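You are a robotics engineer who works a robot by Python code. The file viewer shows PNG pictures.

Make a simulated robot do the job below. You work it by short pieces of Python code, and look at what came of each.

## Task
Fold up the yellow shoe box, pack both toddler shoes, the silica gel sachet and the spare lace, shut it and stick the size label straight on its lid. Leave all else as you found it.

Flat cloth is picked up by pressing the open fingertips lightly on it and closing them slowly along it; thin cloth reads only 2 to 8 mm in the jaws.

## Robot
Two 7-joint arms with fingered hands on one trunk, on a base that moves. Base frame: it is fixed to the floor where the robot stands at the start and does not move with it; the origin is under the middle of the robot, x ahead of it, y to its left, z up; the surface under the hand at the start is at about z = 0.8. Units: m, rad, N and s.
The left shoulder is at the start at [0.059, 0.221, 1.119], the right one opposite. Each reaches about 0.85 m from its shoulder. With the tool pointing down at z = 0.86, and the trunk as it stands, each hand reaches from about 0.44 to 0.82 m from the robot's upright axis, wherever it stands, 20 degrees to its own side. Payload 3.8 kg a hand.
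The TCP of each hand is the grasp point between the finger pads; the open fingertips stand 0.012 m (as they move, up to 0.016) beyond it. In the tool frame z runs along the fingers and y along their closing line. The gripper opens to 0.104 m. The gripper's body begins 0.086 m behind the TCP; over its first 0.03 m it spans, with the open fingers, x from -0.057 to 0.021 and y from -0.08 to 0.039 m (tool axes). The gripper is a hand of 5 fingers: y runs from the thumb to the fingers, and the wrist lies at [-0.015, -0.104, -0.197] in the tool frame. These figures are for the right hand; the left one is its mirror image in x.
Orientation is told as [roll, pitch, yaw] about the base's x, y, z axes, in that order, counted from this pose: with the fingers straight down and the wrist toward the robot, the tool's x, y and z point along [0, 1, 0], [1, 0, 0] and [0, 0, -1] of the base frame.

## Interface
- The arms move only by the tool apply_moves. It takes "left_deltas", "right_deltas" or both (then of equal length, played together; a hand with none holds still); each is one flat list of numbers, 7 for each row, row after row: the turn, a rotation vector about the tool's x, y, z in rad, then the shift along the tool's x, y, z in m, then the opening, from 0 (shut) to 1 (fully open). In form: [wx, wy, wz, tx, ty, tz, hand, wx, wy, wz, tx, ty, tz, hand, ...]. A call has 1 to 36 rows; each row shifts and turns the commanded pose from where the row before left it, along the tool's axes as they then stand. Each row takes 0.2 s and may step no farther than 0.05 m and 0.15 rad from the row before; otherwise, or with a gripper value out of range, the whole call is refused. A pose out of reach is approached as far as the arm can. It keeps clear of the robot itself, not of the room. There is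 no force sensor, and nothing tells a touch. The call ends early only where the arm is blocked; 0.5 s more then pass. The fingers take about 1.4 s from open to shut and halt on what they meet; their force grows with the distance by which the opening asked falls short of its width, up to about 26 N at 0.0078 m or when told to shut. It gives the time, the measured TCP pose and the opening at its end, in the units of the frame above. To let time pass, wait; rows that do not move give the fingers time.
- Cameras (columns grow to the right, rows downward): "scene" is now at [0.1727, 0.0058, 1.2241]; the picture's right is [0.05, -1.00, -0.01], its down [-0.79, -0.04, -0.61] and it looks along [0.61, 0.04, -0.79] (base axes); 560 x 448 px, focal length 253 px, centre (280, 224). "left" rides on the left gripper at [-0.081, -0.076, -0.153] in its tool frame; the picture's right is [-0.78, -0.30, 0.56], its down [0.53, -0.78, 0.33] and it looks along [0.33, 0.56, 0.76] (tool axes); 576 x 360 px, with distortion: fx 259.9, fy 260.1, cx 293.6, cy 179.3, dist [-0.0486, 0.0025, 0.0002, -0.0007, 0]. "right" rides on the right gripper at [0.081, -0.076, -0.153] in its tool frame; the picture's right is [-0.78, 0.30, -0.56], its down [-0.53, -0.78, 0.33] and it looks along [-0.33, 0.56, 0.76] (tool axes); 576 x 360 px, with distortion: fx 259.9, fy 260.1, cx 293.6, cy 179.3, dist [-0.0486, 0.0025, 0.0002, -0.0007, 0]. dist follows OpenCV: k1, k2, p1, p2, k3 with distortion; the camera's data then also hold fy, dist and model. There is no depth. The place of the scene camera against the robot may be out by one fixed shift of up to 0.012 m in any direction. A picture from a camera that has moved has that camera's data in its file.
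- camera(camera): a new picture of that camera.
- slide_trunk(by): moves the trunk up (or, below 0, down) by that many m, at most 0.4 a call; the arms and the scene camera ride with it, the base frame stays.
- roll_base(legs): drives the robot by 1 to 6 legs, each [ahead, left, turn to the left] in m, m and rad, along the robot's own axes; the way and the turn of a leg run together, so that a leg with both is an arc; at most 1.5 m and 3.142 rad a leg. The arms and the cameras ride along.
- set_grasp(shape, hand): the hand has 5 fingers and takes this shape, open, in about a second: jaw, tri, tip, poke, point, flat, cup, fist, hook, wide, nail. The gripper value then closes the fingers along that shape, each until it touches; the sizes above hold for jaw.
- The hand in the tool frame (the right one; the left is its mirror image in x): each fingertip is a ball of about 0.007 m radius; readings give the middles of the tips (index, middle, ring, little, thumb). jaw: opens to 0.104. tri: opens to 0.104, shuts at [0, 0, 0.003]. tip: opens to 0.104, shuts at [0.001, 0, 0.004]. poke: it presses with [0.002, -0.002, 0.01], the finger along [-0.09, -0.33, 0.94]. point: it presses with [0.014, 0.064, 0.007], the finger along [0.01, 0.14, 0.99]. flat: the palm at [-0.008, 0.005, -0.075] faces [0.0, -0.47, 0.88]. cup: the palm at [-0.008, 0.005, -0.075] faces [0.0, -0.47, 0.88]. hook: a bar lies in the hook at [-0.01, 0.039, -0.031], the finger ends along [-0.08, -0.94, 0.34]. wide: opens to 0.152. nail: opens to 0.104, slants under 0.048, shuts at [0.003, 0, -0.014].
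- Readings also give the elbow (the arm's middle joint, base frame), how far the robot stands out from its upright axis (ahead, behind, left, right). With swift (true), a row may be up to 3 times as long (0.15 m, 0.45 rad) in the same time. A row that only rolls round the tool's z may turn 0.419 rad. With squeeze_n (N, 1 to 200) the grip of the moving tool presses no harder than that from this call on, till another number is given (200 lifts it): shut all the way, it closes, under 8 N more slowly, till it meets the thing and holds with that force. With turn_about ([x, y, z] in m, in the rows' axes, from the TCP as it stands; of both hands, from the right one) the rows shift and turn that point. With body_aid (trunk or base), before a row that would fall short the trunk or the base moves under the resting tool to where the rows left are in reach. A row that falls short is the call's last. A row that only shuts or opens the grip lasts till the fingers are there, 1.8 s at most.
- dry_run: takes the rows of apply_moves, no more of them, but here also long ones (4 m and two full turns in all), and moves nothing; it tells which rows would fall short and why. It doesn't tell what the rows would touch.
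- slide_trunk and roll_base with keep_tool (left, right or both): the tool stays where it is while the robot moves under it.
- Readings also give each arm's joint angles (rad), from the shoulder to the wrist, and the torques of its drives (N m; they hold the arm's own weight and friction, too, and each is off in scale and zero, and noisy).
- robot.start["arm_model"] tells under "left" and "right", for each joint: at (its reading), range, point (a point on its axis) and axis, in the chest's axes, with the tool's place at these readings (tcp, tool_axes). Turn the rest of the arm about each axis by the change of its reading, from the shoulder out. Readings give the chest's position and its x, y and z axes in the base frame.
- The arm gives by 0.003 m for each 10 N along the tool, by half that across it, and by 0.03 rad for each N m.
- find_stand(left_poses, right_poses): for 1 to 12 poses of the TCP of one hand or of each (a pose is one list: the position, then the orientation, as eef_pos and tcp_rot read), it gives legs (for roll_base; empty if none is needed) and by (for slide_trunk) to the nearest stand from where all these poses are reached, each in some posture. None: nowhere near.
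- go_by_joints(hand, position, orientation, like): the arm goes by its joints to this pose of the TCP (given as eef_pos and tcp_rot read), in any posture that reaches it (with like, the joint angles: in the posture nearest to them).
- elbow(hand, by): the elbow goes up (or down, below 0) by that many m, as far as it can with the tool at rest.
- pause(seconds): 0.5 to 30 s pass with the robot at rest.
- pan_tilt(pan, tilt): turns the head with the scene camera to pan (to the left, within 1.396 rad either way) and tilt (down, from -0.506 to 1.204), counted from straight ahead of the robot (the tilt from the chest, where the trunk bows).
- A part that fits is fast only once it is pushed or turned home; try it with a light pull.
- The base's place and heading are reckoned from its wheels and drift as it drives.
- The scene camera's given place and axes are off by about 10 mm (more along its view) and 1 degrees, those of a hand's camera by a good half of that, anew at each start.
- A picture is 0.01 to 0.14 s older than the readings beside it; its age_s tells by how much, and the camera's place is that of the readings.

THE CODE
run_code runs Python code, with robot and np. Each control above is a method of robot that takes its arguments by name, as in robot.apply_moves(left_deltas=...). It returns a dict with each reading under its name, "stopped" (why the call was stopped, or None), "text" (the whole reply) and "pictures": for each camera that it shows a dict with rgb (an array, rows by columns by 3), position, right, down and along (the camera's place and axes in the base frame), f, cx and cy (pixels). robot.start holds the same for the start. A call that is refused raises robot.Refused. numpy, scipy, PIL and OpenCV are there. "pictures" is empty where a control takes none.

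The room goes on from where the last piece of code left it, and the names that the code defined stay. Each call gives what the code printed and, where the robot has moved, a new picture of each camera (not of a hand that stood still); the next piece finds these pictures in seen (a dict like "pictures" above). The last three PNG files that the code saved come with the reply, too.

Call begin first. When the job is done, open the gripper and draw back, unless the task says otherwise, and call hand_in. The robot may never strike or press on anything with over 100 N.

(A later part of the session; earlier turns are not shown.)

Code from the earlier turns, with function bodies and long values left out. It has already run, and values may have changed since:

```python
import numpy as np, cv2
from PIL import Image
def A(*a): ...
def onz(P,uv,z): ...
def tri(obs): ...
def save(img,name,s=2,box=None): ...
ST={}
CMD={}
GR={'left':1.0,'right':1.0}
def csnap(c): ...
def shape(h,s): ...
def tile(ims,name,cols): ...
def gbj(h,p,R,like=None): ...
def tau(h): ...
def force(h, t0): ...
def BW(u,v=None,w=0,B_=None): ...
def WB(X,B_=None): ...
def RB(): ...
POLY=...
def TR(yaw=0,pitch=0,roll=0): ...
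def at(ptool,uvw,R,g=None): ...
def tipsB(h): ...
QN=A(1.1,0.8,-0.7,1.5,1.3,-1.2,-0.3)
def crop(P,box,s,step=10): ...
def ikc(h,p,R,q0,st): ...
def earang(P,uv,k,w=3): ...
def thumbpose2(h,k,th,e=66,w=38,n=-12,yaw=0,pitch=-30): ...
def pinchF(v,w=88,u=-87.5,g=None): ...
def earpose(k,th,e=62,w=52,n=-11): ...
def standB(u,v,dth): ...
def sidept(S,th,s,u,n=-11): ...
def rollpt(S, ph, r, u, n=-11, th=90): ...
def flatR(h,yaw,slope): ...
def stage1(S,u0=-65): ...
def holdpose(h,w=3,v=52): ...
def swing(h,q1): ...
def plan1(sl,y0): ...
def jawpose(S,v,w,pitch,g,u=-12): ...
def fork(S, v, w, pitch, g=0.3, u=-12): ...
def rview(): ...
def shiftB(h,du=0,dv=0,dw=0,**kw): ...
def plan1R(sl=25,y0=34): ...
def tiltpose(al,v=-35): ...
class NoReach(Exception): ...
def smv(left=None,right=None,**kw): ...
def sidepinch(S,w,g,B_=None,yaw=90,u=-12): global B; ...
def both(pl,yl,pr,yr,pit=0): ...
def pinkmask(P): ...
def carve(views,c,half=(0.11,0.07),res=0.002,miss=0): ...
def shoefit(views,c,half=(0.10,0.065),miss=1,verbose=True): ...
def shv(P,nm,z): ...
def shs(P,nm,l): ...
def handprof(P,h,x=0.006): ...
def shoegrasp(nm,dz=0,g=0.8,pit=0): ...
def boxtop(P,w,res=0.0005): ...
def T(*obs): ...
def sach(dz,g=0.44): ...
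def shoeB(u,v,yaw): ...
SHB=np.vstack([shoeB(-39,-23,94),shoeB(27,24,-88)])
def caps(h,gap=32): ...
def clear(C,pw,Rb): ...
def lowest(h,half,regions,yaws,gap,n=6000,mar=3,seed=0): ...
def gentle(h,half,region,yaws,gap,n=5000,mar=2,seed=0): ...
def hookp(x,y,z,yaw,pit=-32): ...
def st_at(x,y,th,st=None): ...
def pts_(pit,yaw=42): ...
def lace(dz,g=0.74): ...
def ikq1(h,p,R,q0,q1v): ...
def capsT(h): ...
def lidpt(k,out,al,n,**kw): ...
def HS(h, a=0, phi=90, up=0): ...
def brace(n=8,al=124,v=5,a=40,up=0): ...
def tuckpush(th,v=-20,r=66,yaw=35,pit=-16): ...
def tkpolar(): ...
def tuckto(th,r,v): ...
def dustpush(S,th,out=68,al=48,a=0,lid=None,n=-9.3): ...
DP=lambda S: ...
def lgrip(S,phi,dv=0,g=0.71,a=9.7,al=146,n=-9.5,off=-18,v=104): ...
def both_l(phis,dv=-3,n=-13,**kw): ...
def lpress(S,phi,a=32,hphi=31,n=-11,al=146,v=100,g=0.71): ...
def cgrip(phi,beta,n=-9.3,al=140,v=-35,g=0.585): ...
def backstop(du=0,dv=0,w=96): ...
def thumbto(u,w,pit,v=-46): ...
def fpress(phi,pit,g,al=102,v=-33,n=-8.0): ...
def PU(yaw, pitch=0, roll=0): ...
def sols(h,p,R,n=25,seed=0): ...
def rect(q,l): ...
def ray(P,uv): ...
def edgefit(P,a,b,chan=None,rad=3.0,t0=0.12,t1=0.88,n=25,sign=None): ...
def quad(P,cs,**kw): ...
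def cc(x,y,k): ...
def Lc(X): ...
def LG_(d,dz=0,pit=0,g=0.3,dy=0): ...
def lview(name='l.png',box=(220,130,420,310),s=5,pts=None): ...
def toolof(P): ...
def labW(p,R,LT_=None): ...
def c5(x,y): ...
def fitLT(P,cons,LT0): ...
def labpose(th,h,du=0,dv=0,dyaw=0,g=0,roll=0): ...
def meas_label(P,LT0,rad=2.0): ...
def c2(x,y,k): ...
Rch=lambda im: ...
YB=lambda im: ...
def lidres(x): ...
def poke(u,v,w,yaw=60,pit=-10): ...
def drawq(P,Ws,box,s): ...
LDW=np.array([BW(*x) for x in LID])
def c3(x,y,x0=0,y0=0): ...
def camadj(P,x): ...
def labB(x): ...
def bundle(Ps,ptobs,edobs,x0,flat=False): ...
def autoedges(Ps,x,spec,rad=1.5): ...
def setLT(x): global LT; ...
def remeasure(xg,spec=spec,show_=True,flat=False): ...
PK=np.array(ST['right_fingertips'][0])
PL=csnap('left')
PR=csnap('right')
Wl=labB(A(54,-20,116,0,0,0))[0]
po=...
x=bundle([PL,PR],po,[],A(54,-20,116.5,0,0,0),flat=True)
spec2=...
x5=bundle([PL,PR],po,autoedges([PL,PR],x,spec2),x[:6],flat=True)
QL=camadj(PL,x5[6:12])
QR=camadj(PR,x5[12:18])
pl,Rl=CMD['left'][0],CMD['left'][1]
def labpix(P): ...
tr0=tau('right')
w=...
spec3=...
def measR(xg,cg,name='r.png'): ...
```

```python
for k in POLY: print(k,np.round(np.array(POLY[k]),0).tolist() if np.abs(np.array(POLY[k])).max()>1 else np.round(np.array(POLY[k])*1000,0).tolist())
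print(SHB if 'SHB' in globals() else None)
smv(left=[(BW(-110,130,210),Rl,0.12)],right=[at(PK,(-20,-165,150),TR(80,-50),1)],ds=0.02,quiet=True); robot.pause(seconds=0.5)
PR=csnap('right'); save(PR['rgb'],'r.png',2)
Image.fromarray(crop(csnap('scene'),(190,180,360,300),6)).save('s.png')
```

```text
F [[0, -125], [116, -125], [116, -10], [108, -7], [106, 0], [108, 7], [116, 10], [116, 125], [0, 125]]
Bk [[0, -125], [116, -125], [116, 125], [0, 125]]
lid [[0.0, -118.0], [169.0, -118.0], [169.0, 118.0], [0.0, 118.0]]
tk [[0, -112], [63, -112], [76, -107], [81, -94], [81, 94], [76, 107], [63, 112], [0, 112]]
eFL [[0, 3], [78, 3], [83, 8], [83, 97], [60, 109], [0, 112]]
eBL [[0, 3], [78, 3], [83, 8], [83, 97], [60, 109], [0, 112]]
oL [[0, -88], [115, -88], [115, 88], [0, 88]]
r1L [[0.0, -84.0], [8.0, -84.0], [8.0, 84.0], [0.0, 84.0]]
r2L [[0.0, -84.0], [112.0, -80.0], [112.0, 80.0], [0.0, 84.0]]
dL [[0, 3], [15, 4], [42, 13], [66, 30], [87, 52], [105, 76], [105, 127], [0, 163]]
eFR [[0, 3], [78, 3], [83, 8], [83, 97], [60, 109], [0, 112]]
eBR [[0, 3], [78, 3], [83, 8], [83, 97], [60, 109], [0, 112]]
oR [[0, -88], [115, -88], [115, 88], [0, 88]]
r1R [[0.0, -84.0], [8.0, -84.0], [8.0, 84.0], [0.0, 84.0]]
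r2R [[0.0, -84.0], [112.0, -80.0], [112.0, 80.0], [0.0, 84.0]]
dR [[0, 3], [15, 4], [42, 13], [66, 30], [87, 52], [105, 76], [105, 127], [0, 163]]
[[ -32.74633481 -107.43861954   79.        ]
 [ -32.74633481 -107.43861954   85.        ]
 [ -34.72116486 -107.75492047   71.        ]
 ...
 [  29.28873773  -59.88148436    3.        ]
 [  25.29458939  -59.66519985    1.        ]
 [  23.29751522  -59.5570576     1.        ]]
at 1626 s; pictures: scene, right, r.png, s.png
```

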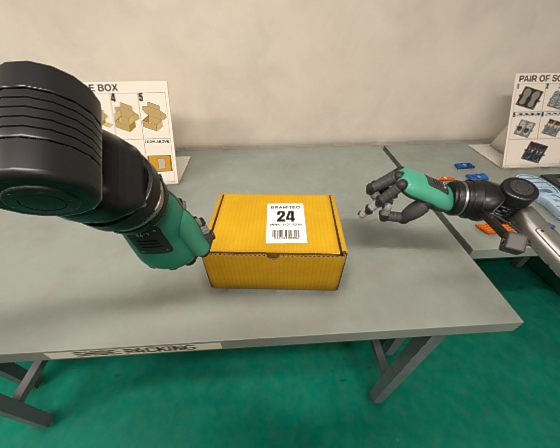

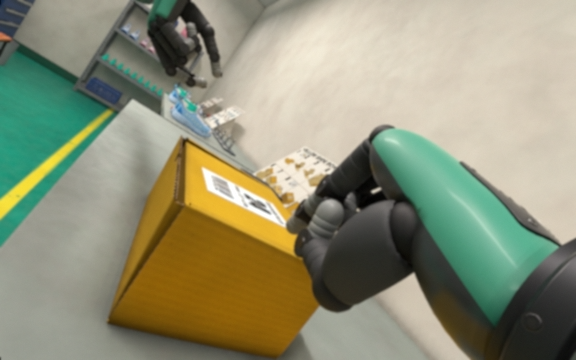

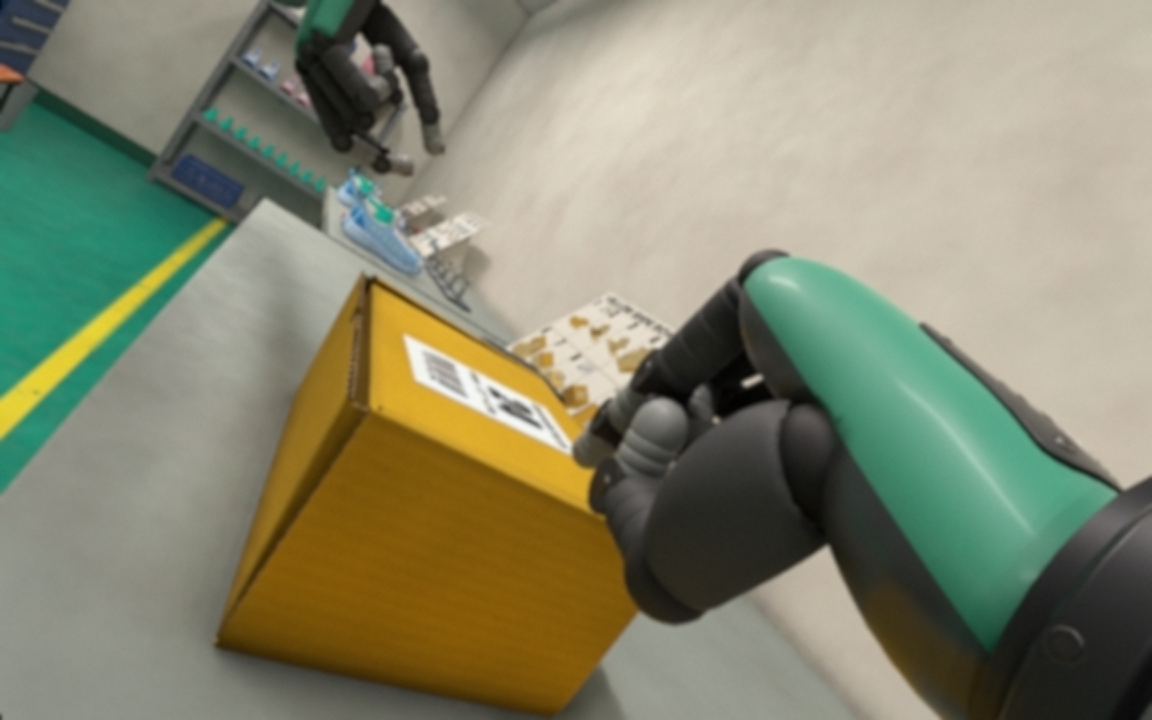

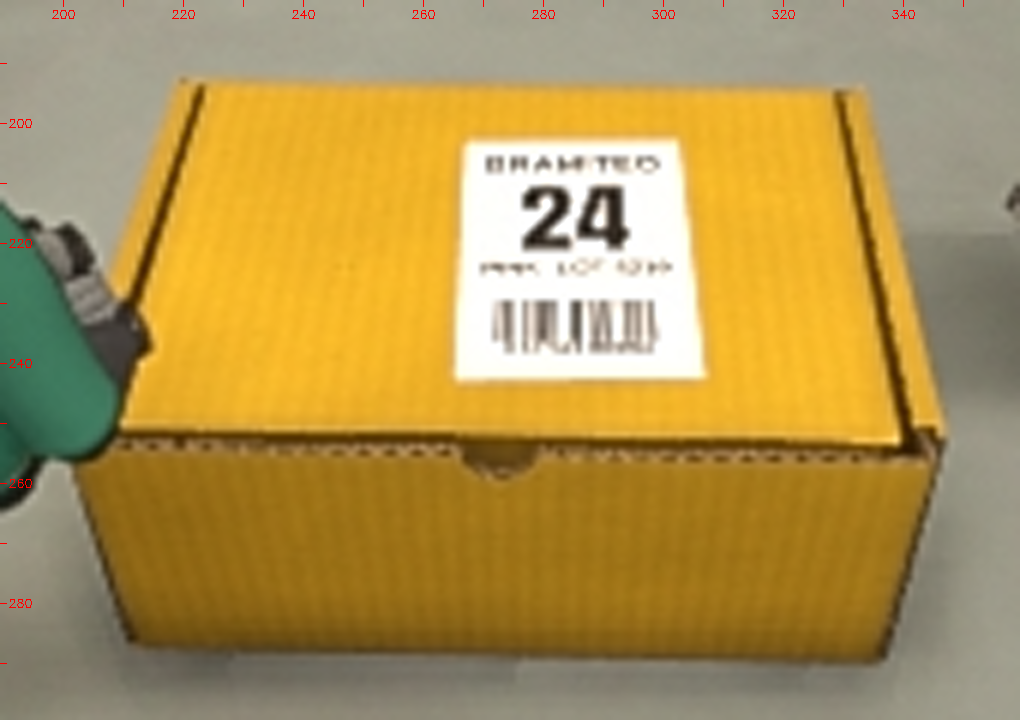

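```python
smv(right=[poke(20,-110,175),poke(42,-22,140)],ds=0.02,quiet=True)
ims=[]
for v in (-22,3,-46):
    smv(right=[poke(42,v,124)],ds=0.008,quiet=True)
    smv(right=[poke(42,v,117)],ds=0.003,quiet=True)
    tr0=tau('right')
    for w in (113,111,109.5,108):
        smv(right=[poke(42,v,w)],ds=0.002,quiet=True)
        f=force('right',tr0); tp=tipsB('right')[0]; print(v,w,tp.round(1),f.round(1))
        if f[2]<-6.5 or tp[2]<118.2: break
    robot.pause(seconds=0.8)
    ims.append(crop(csnap('right'),(0,0,330,300),2))
    smv(right=[poke(42,v,124)],ds=0.003,quiet=True)
    if tp[2]<118.2: break
tile(ims,'r.png',3)
```

```text
-22 113 [ 40.7 -22.2 119.3] [ 1.3  1.  -0.2]
-22 111 [ 39.7 -21.7 118.2] [ 1.   1.1 -3.6]
-22 109.5 [ 39.2 -21.8 118.6] [ 1.8  1.1 -3.4]
-22 108 [ 40.3 -21.4 117.7] [ 0.5 -1.  -4.5]
at 1635 s; pictures: scene, right, r.png
```

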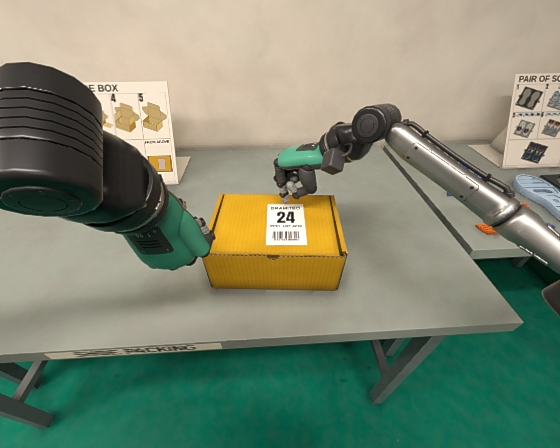

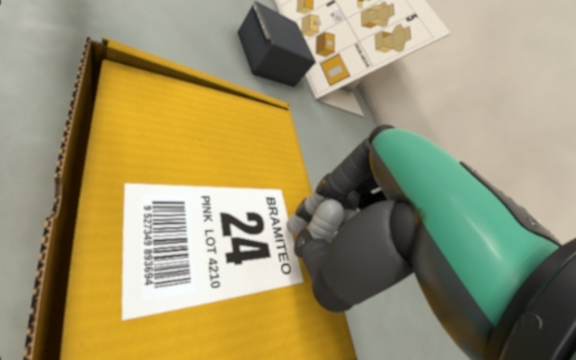

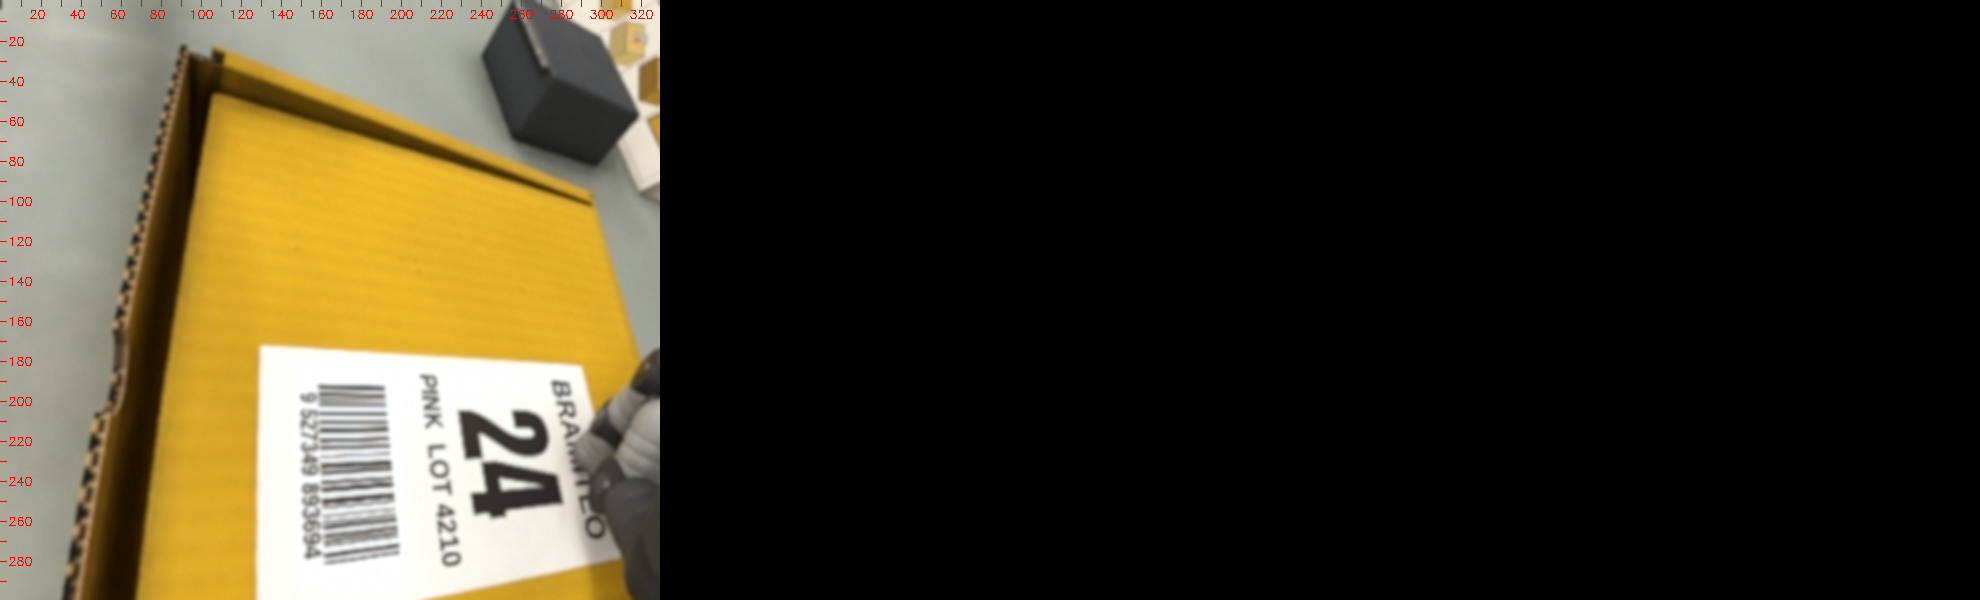

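```python
smv(right=[poke(70,-90,180)],ds=0.012,quiet=True)
smv(left=[(A(0.50,0.20,1.05),PU(0,20),0.12)],ds=0.025,quiet=True)
q,e,m=ikc('left',A(0.48,0.16,1.04),TR(0,-15),QN,ST); print(q,e,m)
gbj('left',A(0.48,0.16,1.04),TR(0,-15),[float(x) for x in q])
shape('left','poke')
PKL=A(-0.002,0.0013,0.0028)
def pokeL(u,v,w,yaw=0,pit=-15,roll=0): return at(PKL,(u,v,w),TR(yaw,pit,roll),GR['left'])
smv(left=[pokeL(-70,150,190),pokeL(-75,110,160)],ds=0.02,quiet=True); robot.pause(seconds=0.5)
PL=csnap('left'); PR=csnap('right'); print(np.round(np.array(ST['left_fingertips'])*1000,1).tolist())
Image.fromarray(crop(PL,(200,30,576,360),3)).save('l.png'); Image.fromarray(crop(PR,(0,0,396,345),3)).save('r.png')
```

```text
[ 0.91248643  1.17722629 -0.36317212  2.14899531  0.97094501 -1.34835503
  0.64497229] 2.9956215575261322e-05 0.3642746920998441
left gbj at [0.4805 0.1599 1.0396] q [ 1.04  1.27 -0.52  2.15  1.02 -1.28  0.7 ] None
[[-1.7, -0.2, 3.3], [8.9, -3.2, -46.6], [24.8, -6.3, -54.9], [36.6, -8.5, -62.2], [-5.8, -2.4, -40.8]]
at 1648 s; pictures: scene, right, left, l.png, r.png
```

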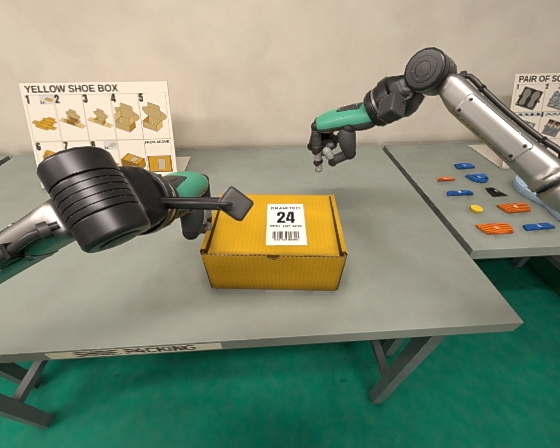

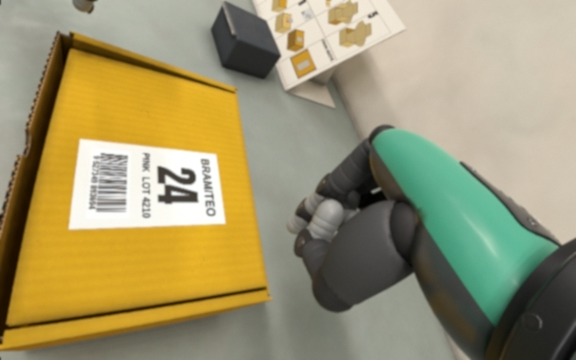

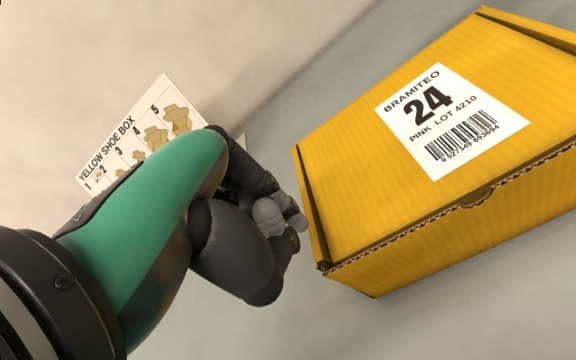

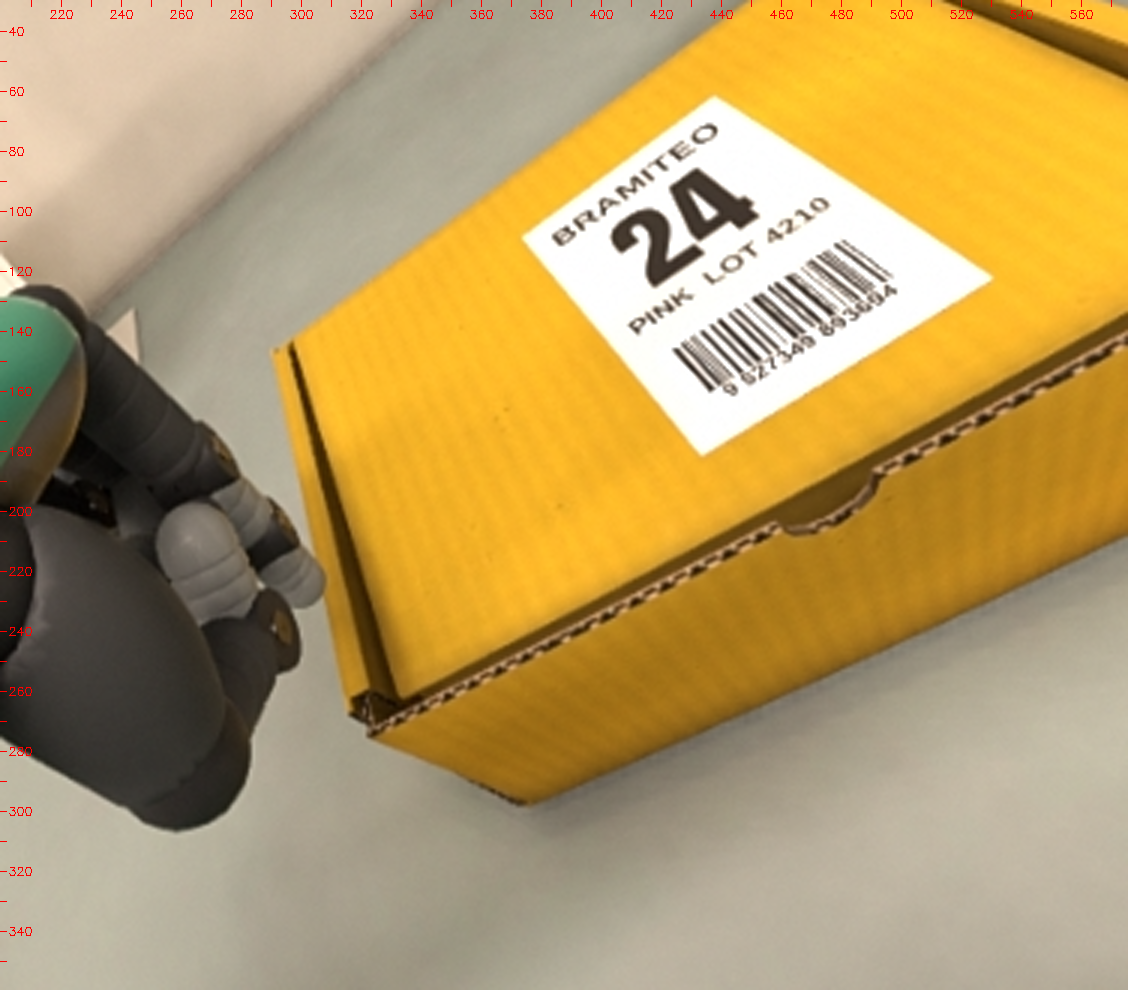

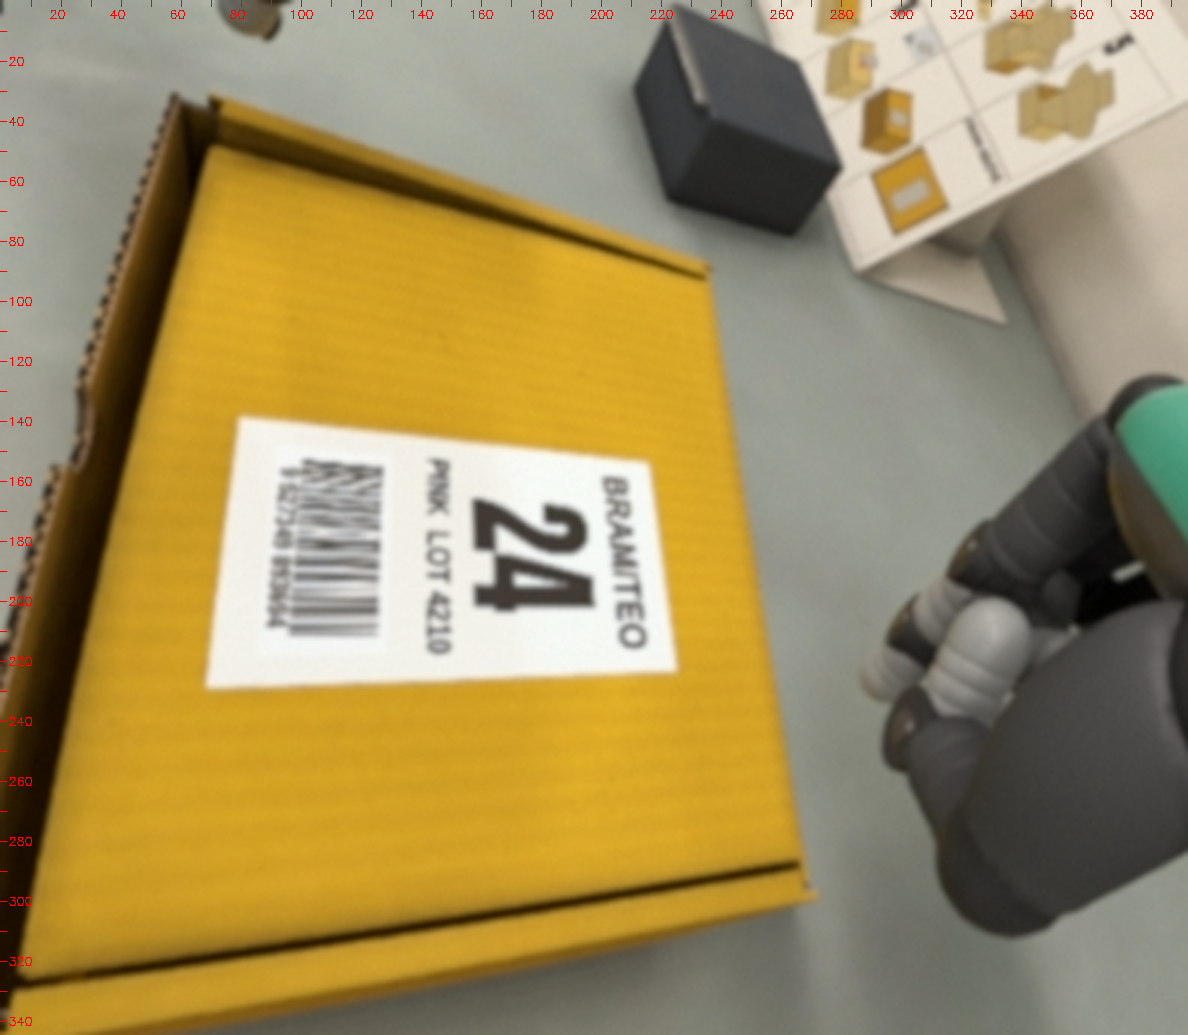

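```python
def T2(a,b):
    r=tri([(PL,c3(*a,200,30)),(PR,c3(*b))]); return WB(r[0]).round(1),np.round(r[1],1)
print('lid FL',T2((397,699),(209,146)))
print('side inner front',T2((368,691),(218,121)))
print('lid BL',T2((297,346),(705,279)))
print('side outer back',T2((272,349),(711,264)))
print('wall top left',T2((368,733),(176,95)))
print('notch L',T2((780,524),(80,402)),'notch R',T2((877,473),(56,467)))
for a,b in [((702,455),(239,416)),((522,236),(649,463)),((715,95),(678,670)),((993,277),(205,689))]: print('label',T2(a,b))
```

```text
lid FL (array([-84.3, 118.2, 102. ]), array([0.4, 0.4]))
side inner front (array([-82.7, 122.4, 109.6]), array([0., 0.]))
lid BL (array([ 84.6, 118.7, 111.4]), array([1.8, 1.9]))
side outer back (array([ 88.5, 128.6, 113.9]), array([0.7, 0.8]))
wall top left (array([-94.4, 125.4, 110.9]), array([1. , 0.9]))
notch L (array([-94.1,   9.5, 108.4]), array([0.3, 0.3])) notch R (array([-95. , -11.7, 111.1]), array([1.2, 1.1]))
label (array([-63.5,  14.4, 104.5]), array([1.5, 1.5]))
label (array([ 51.1,  17.6, 111.8]), array([0.9, 0.9]))
label (array([ 53.4, -58.5, 111.5]), array([1.3, 1.3]))
label (array([-61.1, -61.8, 104.1]), array([1.2, 1.2]))
at 1648 s; pictures: none, as the robot has not moved
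```

```python
smv(right=[poke(-5,-22,140)],ds=0.015,quiet=True)
smv(right=[poke(-5,-22,117)],ds=0.005,quiet=True)
smv(right=[poke(-5,-22,113)],ds=0.002,quiet=True)
tr0=tau('right'); ims=[crop(csnap('left'),(280,130,400,290),3)]
for w in (110,108,106,104,102,100.5):
    smv(right=[poke(-5,-22,w)],ds=0.002,quiet=True)
    f=force('right',tr0); tp=tipsB('right')[0]; print(w,tp.round(1),f.round(1))
    ims.append(crop(csnap('left'),(280,130,400,290),3))
    if f[2]<-7 or tp[2]<111.5: break
robot.pause(seconds=1)
smv(right=[poke(-5,-22,122)],ds=0.003,quiet=True); robot.pause(seconds=1)
ims.append(crop(csnap('left'),(280,130,400,290),3))
tile(ims,'l.png',4)
```

```text
110 [ -5.3 -20.5 117.1] [ 1.5  2.  -0.8]
108 [ -4.6 -19.6 115.8] [1.2 1.7 0.2]
106 [ -4.3 -22.2 114.2] [ 0.6  1.5 -1.8]
104 [ -5.  -21.1 113.8] [ 0.7  2.  -5. ]
102 [ -4.4 -21.6 113.6] [-0.1  0.8 -6.6]
100.5 [ -4.6 -21.7 113.4] [-0.9  0.8 -9.5]
at 1659 s; pictures: scene, right, l.png
```

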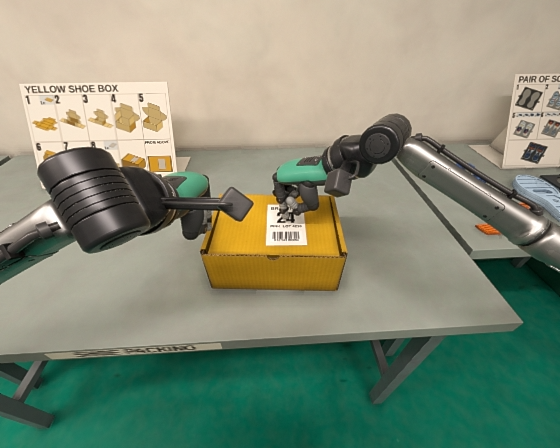

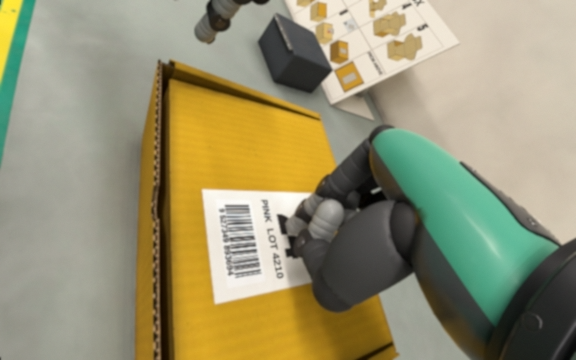

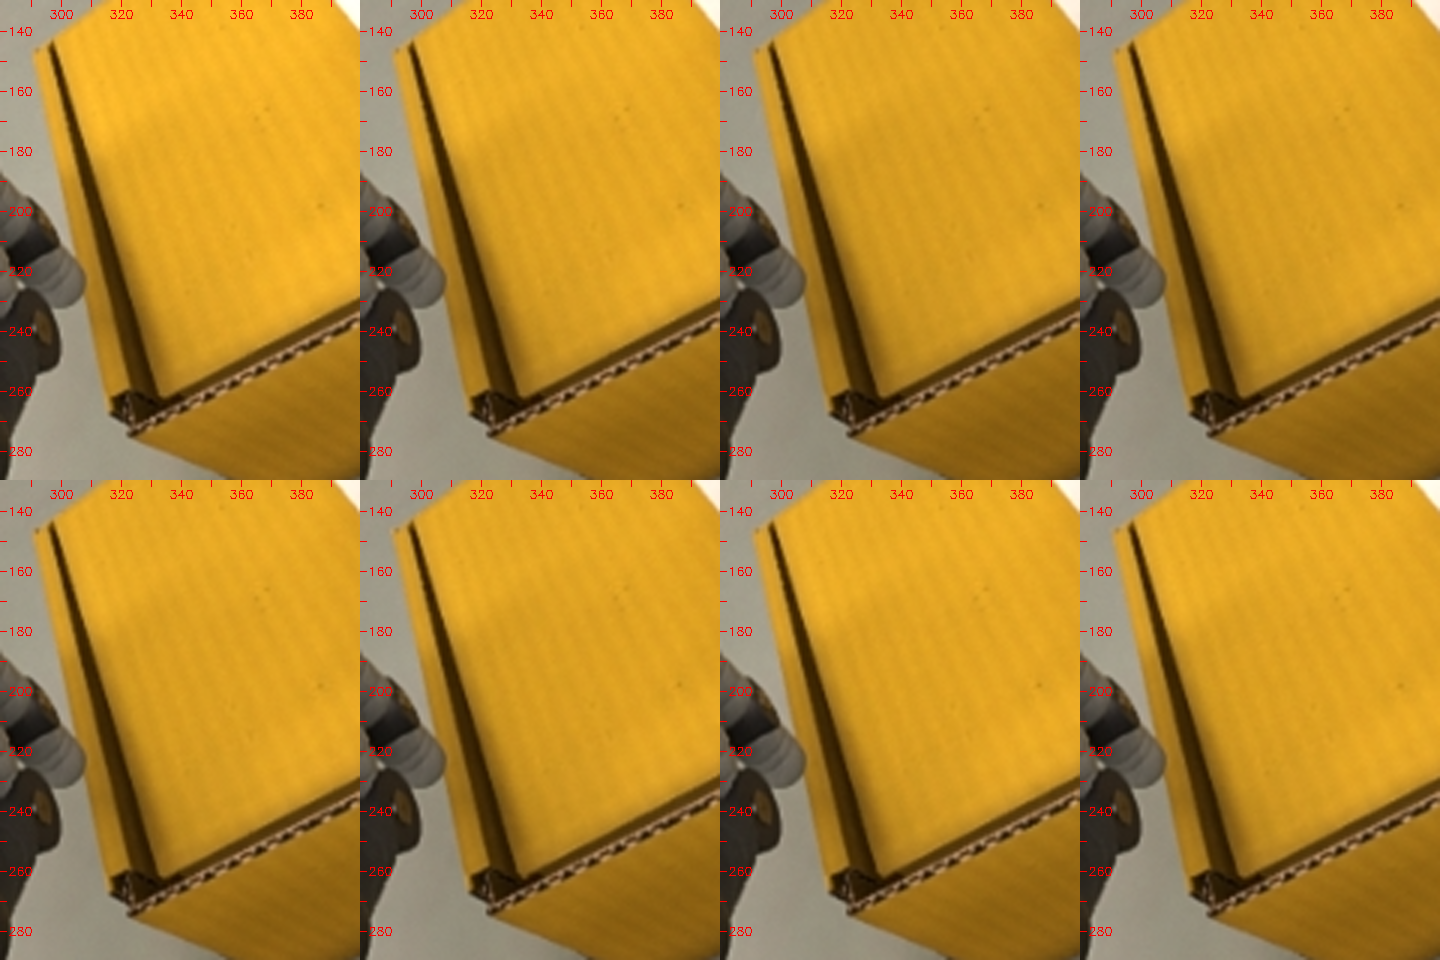

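```python
def wsurf(u): return 107.3+0.052*(u+5)
def lab_uv(a,b): return (-6+a-0.03*b,-22+b+0.03*a)
for a,b in [(0,0),(44,0),(44,26),(44,-26),(0,-26),(-44,-26),(-44,0),(-44,26),(0,26)]:
    u,v=lab_uv(a,b); ws=wsurf(u)
    smv(right=[poke(u,v,ws+10)],ds=0.012,quiet=True)
    smv(right=[poke(u,v,ws+3)],ds=0.004,quiet=True)
    tr0=tau('right')
    smv(right=[poke(u,v,ws-8.5)],ds=0.002,quiet=True); robot.pause(seconds=0.8)
    f=force('right',tr0); tp=tipsB('right')[0]; print((a,b),tp.round(1),round(tp[2]-7-ws,1),f.round(1))
    smv(right=[poke(u,v,ws+10)],ds=0.005,quiet=True)
    if tp[2]-7-ws<-4: print('sinks'); break
smv(right=[poke(70,-90,180)],ds=0.015,quiet=True); robot.pause(seconds=0.5)
PL2=csnap('left'); tile([crop(PL,(280,0,576,300),2.5),crop(PL2,(280,0,576,300),2.5)],'l.png',2)
```

```text
(0, 0) [ -5.4 -20.9 114.6] 0.4 [  1.5   2.4 -14.4]
(44, 0) [ 38.1 -20.8 116.6] 0.1 [ -0.7   1.8 -11.6]
(44, 26) [ 36.1   7.4 116.6] 0.1 [ -1.2   0.9 -13.8]
(44, -26) [ 39.7 -42.9 118. ] 1.4 [ -2.3   0.4 -14.3]
(0, -26) [ -6.1 -47.1 114.7] 0.4 [  0.5   1.9 -12.4]
(-44, -26) [-48.8 -46.9 111.8] -0.2 [ -1.5  -2.5 -11.2]
(-44, 0) [-50.6 -20.3 112.2] 0.2 [-2.3 -0.4 -9.9]
(-44, 26) [-50.7   5.7 112.1] 0.2 [  0.9   2.4 -12.2]
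(0, 26) [ -6.7   7.6 113.7] -0.5 [  0.1  -0.1 -10.9]
at 1711 s; pictures: scene, right, l.png
```

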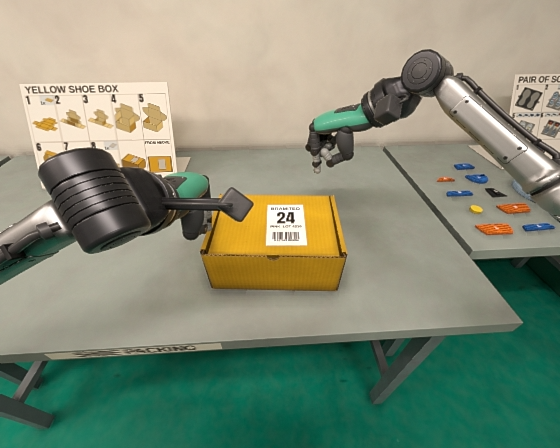

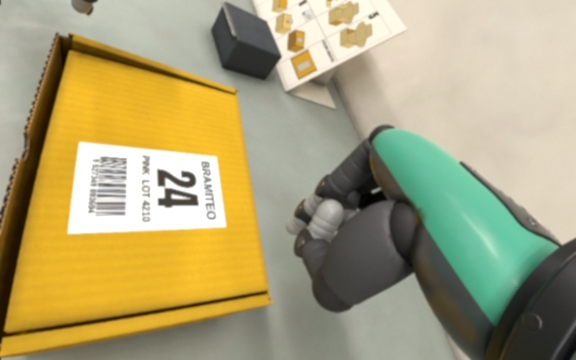

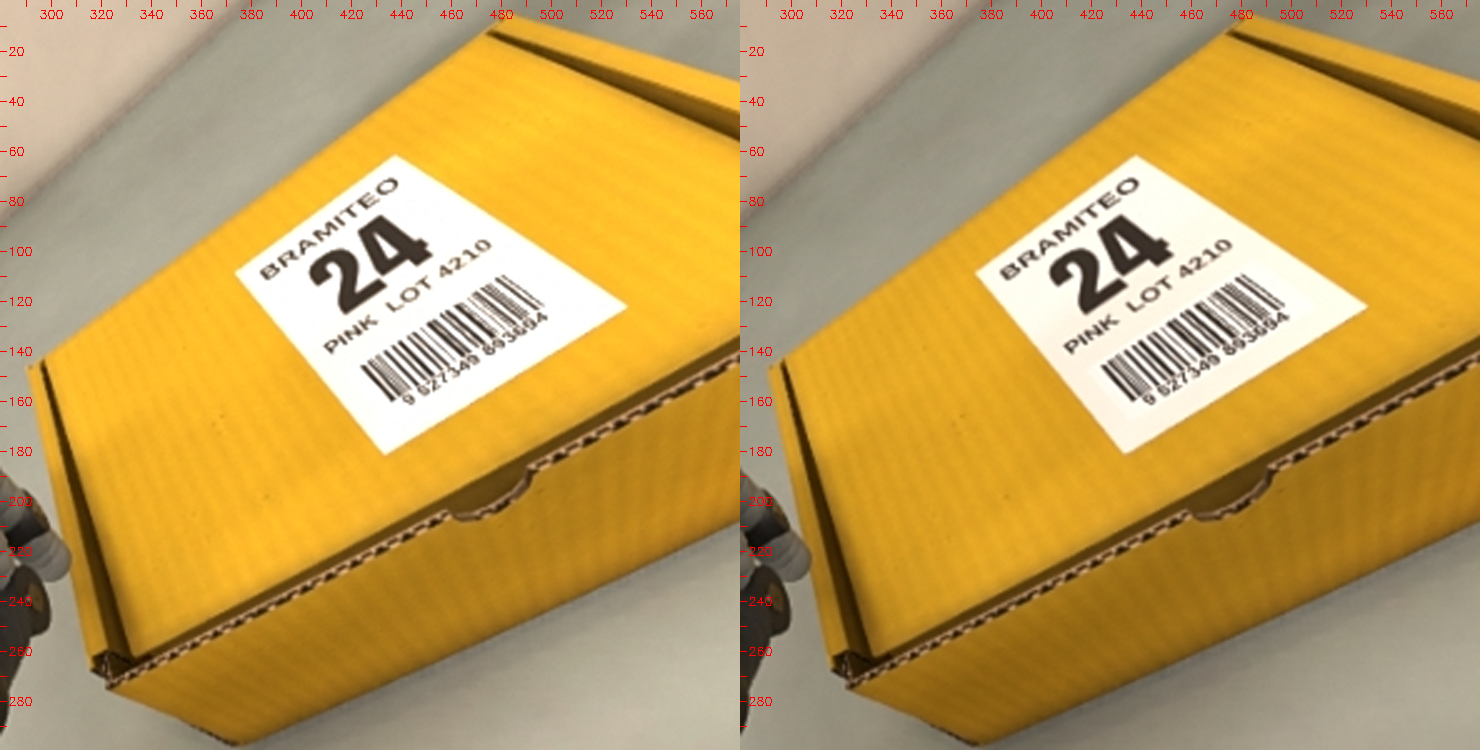

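```python
u,v=lab_uv(-40,-12); ws=wsurf(u)
smv(right=[poke(u,v,ws+25),poke(u,v,ws+8)],ds=0.015,quiet=True)
smv(right=[poke(u,v,ws+3)],ds=0.003,quiet=True); tr0=tau('right')
smv(right=[poke(u,v,ws-2.5)],ds=0.002,quiet=True); print(tipsB('right')[0].round(1),force('right',tr0).round(1))
Pa=csnap('left')
smv(right=[poke(u+4,v+12,ws-2.3)],ds=0.0015,quiet=True); print(tipsB('right')[0].round(1),force('right',tr0).round(1))
Pb=csnap('left')
smv(right=[poke(u+4,v+12,ws+10)],ds=0.003,quiet=True)
smv(right=[poke(70,-90,180)],ds=0.015,quiet=True); robot.pause(seconds=0.5)
PL3=csnap('left'); tile([crop(x_,(280,0,576,300),2.5) for x_ in (Pa,Pb,PL2,PL3)],'l.png',2)
cs=[(374.0,108.3),(438.0,61.5),(530.5,122.0),(433.8,181.3)]
print(quad(PL2,cs,rad=3).round(2).tolist()); print(quad(PL3,cs,rad=3).round(2).tolist())
```

```text
[-46.5 -31.8 110.6] [ 0.5  0.4 -1.5]
[-39.4 -17.3 111.9] [-0.8  1.  -0.4]
[[373.48, 108.75], [437.81, 61.43], [531.01, 122.11], [433.46, 181.52]]
[[373.46, 108.74], [437.8, 61.45], [530.99, 122.14], [433.42, 181.54]]
at 1722 s; pictures: scene, l.png
```

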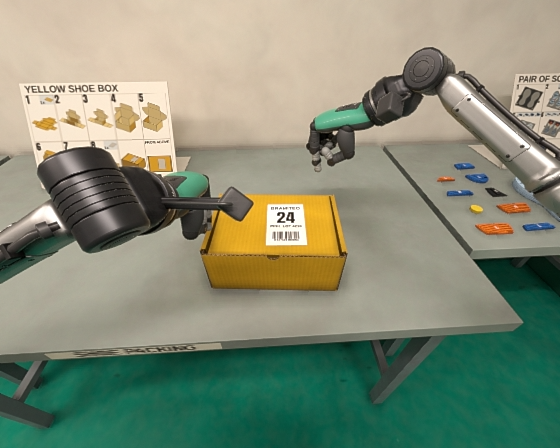

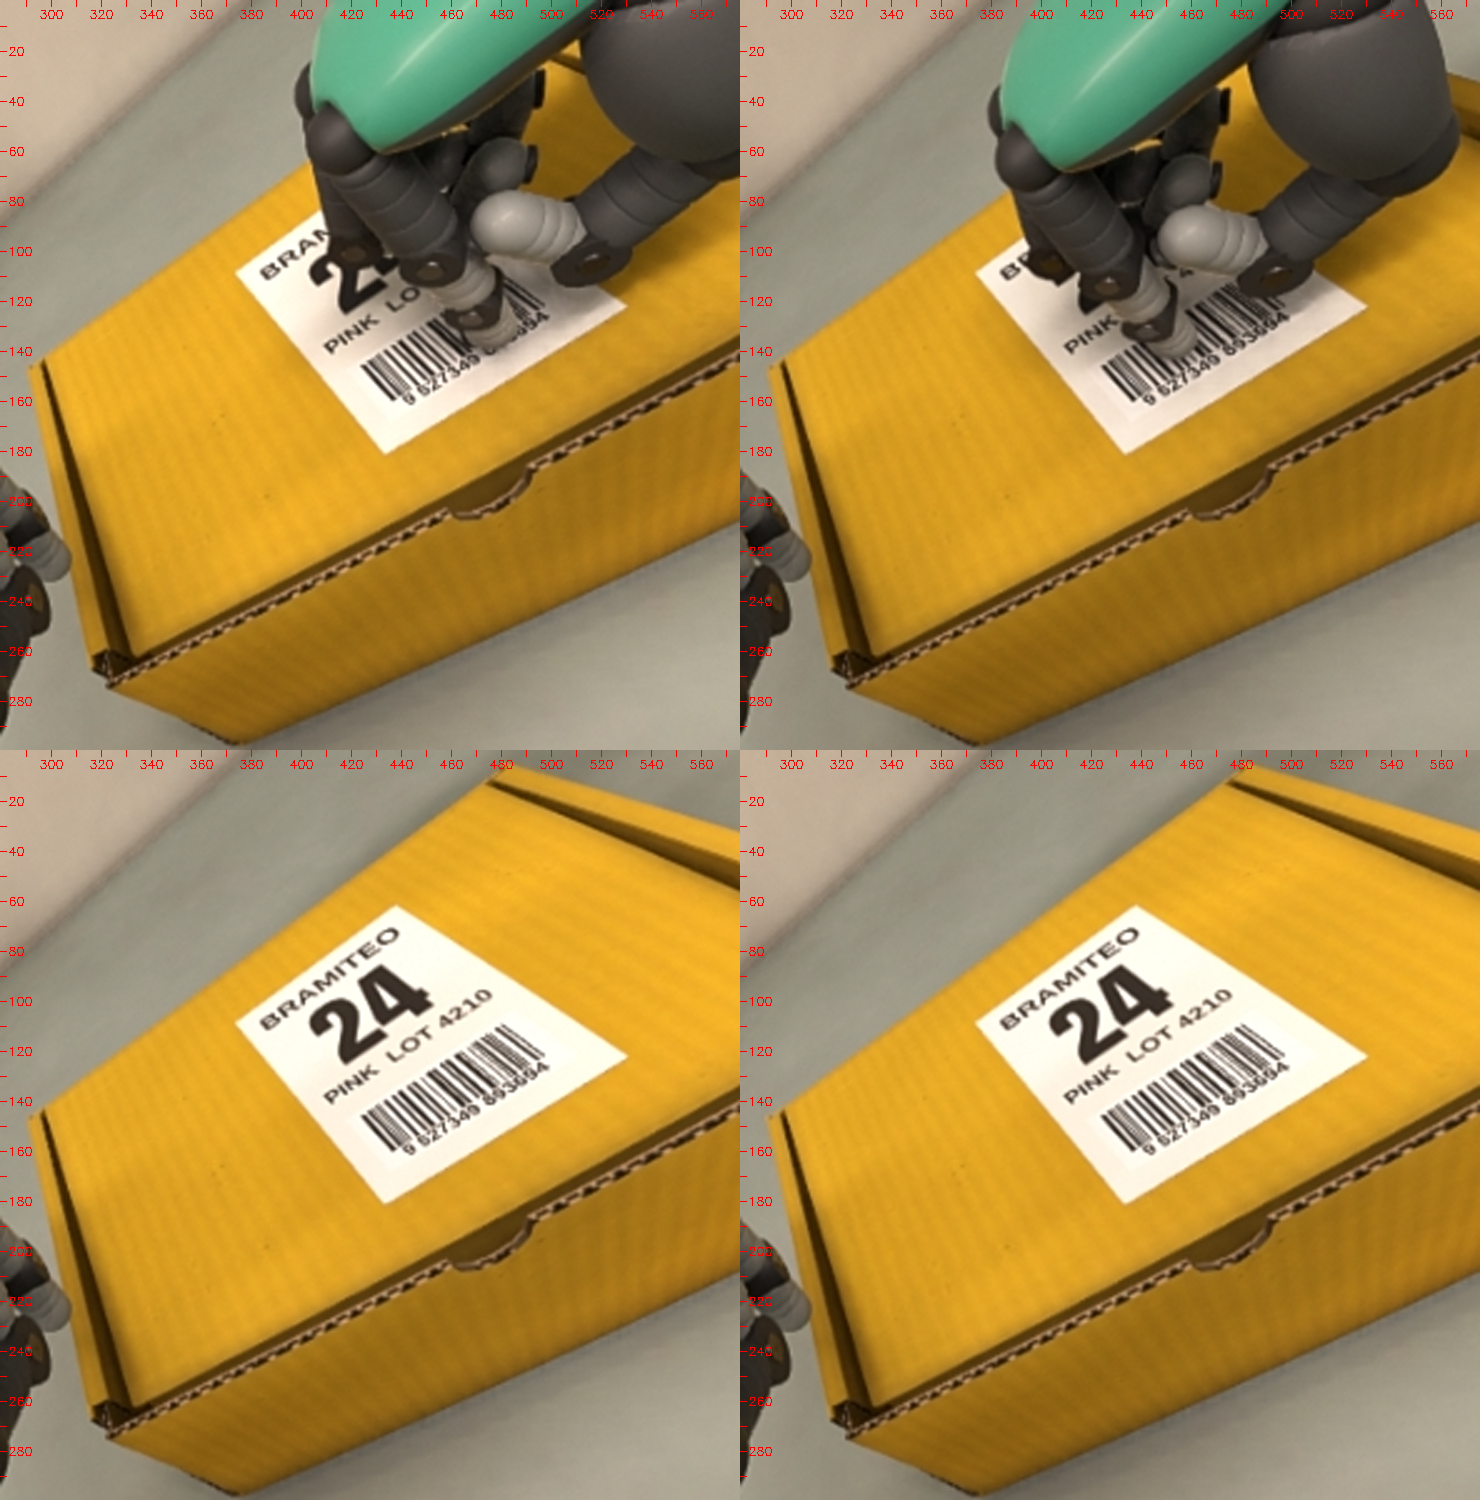

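```python
PKL=np.array(ST['left_fingertips'][0])
smv(left=[pokeL(-125,100,160,-10,-30),pokeL(-125,30,125,-10,-42),pokeL(-112,26,97,-10,-42)],right=[poke(66,-60,160),poke(66,-10,130),poke(66,0,120)],ds=0.012,quiet=True)
smv(right=[poke(66,0,wsurf(66)+3)],ds=0.003,quiet=True); tr0=tau('right')
smv(right=[poke(66,0,wsurf(66)-7.5)],ds=0.002,quiet=True); print(tipsB('right')[0].round(1),force('right',tr0).round(1))
print(tipsB('left').round(1))
PL=csnap('left'); PR=csnap('right')
tile([crop(PL,(200,30,576,360),2),crop(PR,(0,0,376,330),2)],'l.png',2)
```

```text
dry: left hand would fall short: row 1, 2, 3 (row 1: joint 4 at its end (1 is at the shoulder); short by 0.024 m and 0.157 rad; another posture of the arm reaches the last pose; with body_aid the robot looks for a place from which the rows are in reach)
Traceback (most recent call last):
  File "code277", line 2, in <module>
    smv(left=[pokeL(-125,100,160,-10,-30),pokeL(-125,30,125,-10,-42),pokeL(-112,26,97,-10,-42)],right=[poke(66,-60,160),poke(66,-10,130),poke(66,0,120)],ds=0.012,quiet=True)
    ~~~^^^^^^^^^^^^^^^^^^^^^^^^^^^^^^^^^^^^^^^^^^^^^^^^^^^^^^^^^^^^^^^^^^^^^^^^^^^^^^^^^^^^^^^^^^^^^^^^^^^^^^^^^^^^^^^^^^^^^^^^^^^^^^^^^^^^^^^^^^^^^^^^^^^^^^^^^^^^^^^^^^^^^^
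  File "code134", line 6, in smv
    if 'every row is in reach' not in t or 'fall short' in t: print('dry:',t[:600]); raise NoReach()
                                                                                     ^^^^^^^^^^^^^^^
NoReach
at 1722 s; pictures: scene
```

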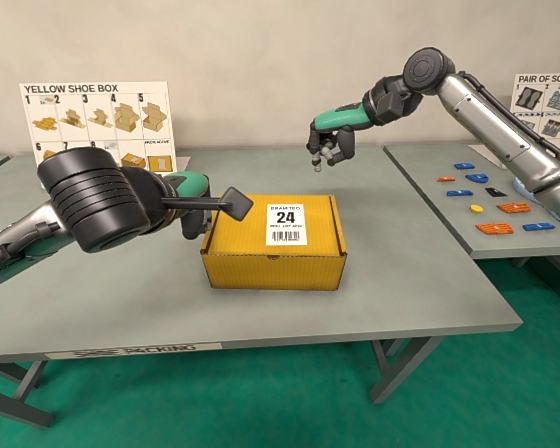

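```python
for a_ in [(-100,60,175,5,-18),(-122,-25,150,15,-28),(-122,-25,115,15,-33),(-112,-25,97,15,-33),(-92,-25,97,15,-33)]:
    p,R,g=pokeL(*a_); print(a_,[np.round(x,2).tolist() for x in ikc('left',p,R,np.array(ST['left_joint angles']),ST)])
smv(left=[pokeL(-95,50,175,5,-18),pokeL(-122,-25,150,15,-28),pokeL(-120,-25,115,15,-33),pokeL(-114,-25,97,15,-33)],ds=0.015,quiet=True)
smv(right=[poke(66,-60,160),poke(66,-15,130),poke(66,-10,120)],ds=0.012,quiet=True)
smv(right=[poke(66,-10,wsurf(66)+3)],ds=0.003,quiet=True); tr0=tau('right')
smv(right=[poke(66,-10,wsurf(66)-7.5)],ds=0.002,quiet=True); print(tipsB('right')[0].round(1),force('right',tr0).round(1))
print(tipsB('left').round(1))
PL=csnap('left'); PR=csnap('right')
tile([crop(PL,(200,30,576,360),2),crop(PR,(0,0,376,330),2)],'l.png',2)
```

```text
(-100, 60, 175, 5, -18) [[1.78, 0.77, -1.53, 2.38, 0.67, -1.65, 1.59], 0.0, 0.14]
(-122, -25, 150, 15, -28) [[2.37, 0.08, -2.06, 2.22, 0.99, -1.65, 2.38], 0.0, 0.3]
(-122, -25, 115, 15, -33) [[0.89, 0.23, -1.3, 2.2, -0.51, -2.0, 1.22], 0.0, 0.01]
(-112, -25, 97, 15, -33) [[0.99, 0.27, -1.38, 2.15, -0.41, -1.99, 1.35], 0.0, 0.02]
(-92, -25, 97, 15, -33) [[0.99, 0.27, -1.35, 2.1, -0.4, -1.93, 1.34], 0.0, 0.07]
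[ 65.4  -6.3 119.2] [-3.5 -1.4 -8.3]
[[-115.   -25.8   98.2]
 [-146.4  -23.3  138.5]
 [-157.4   -9.8  143.8]
 [-166.1    0.   148.7]
 [-138.8  -36.5  134. ]]
at 1731 s; pictures: scene, right, left, l.png
```

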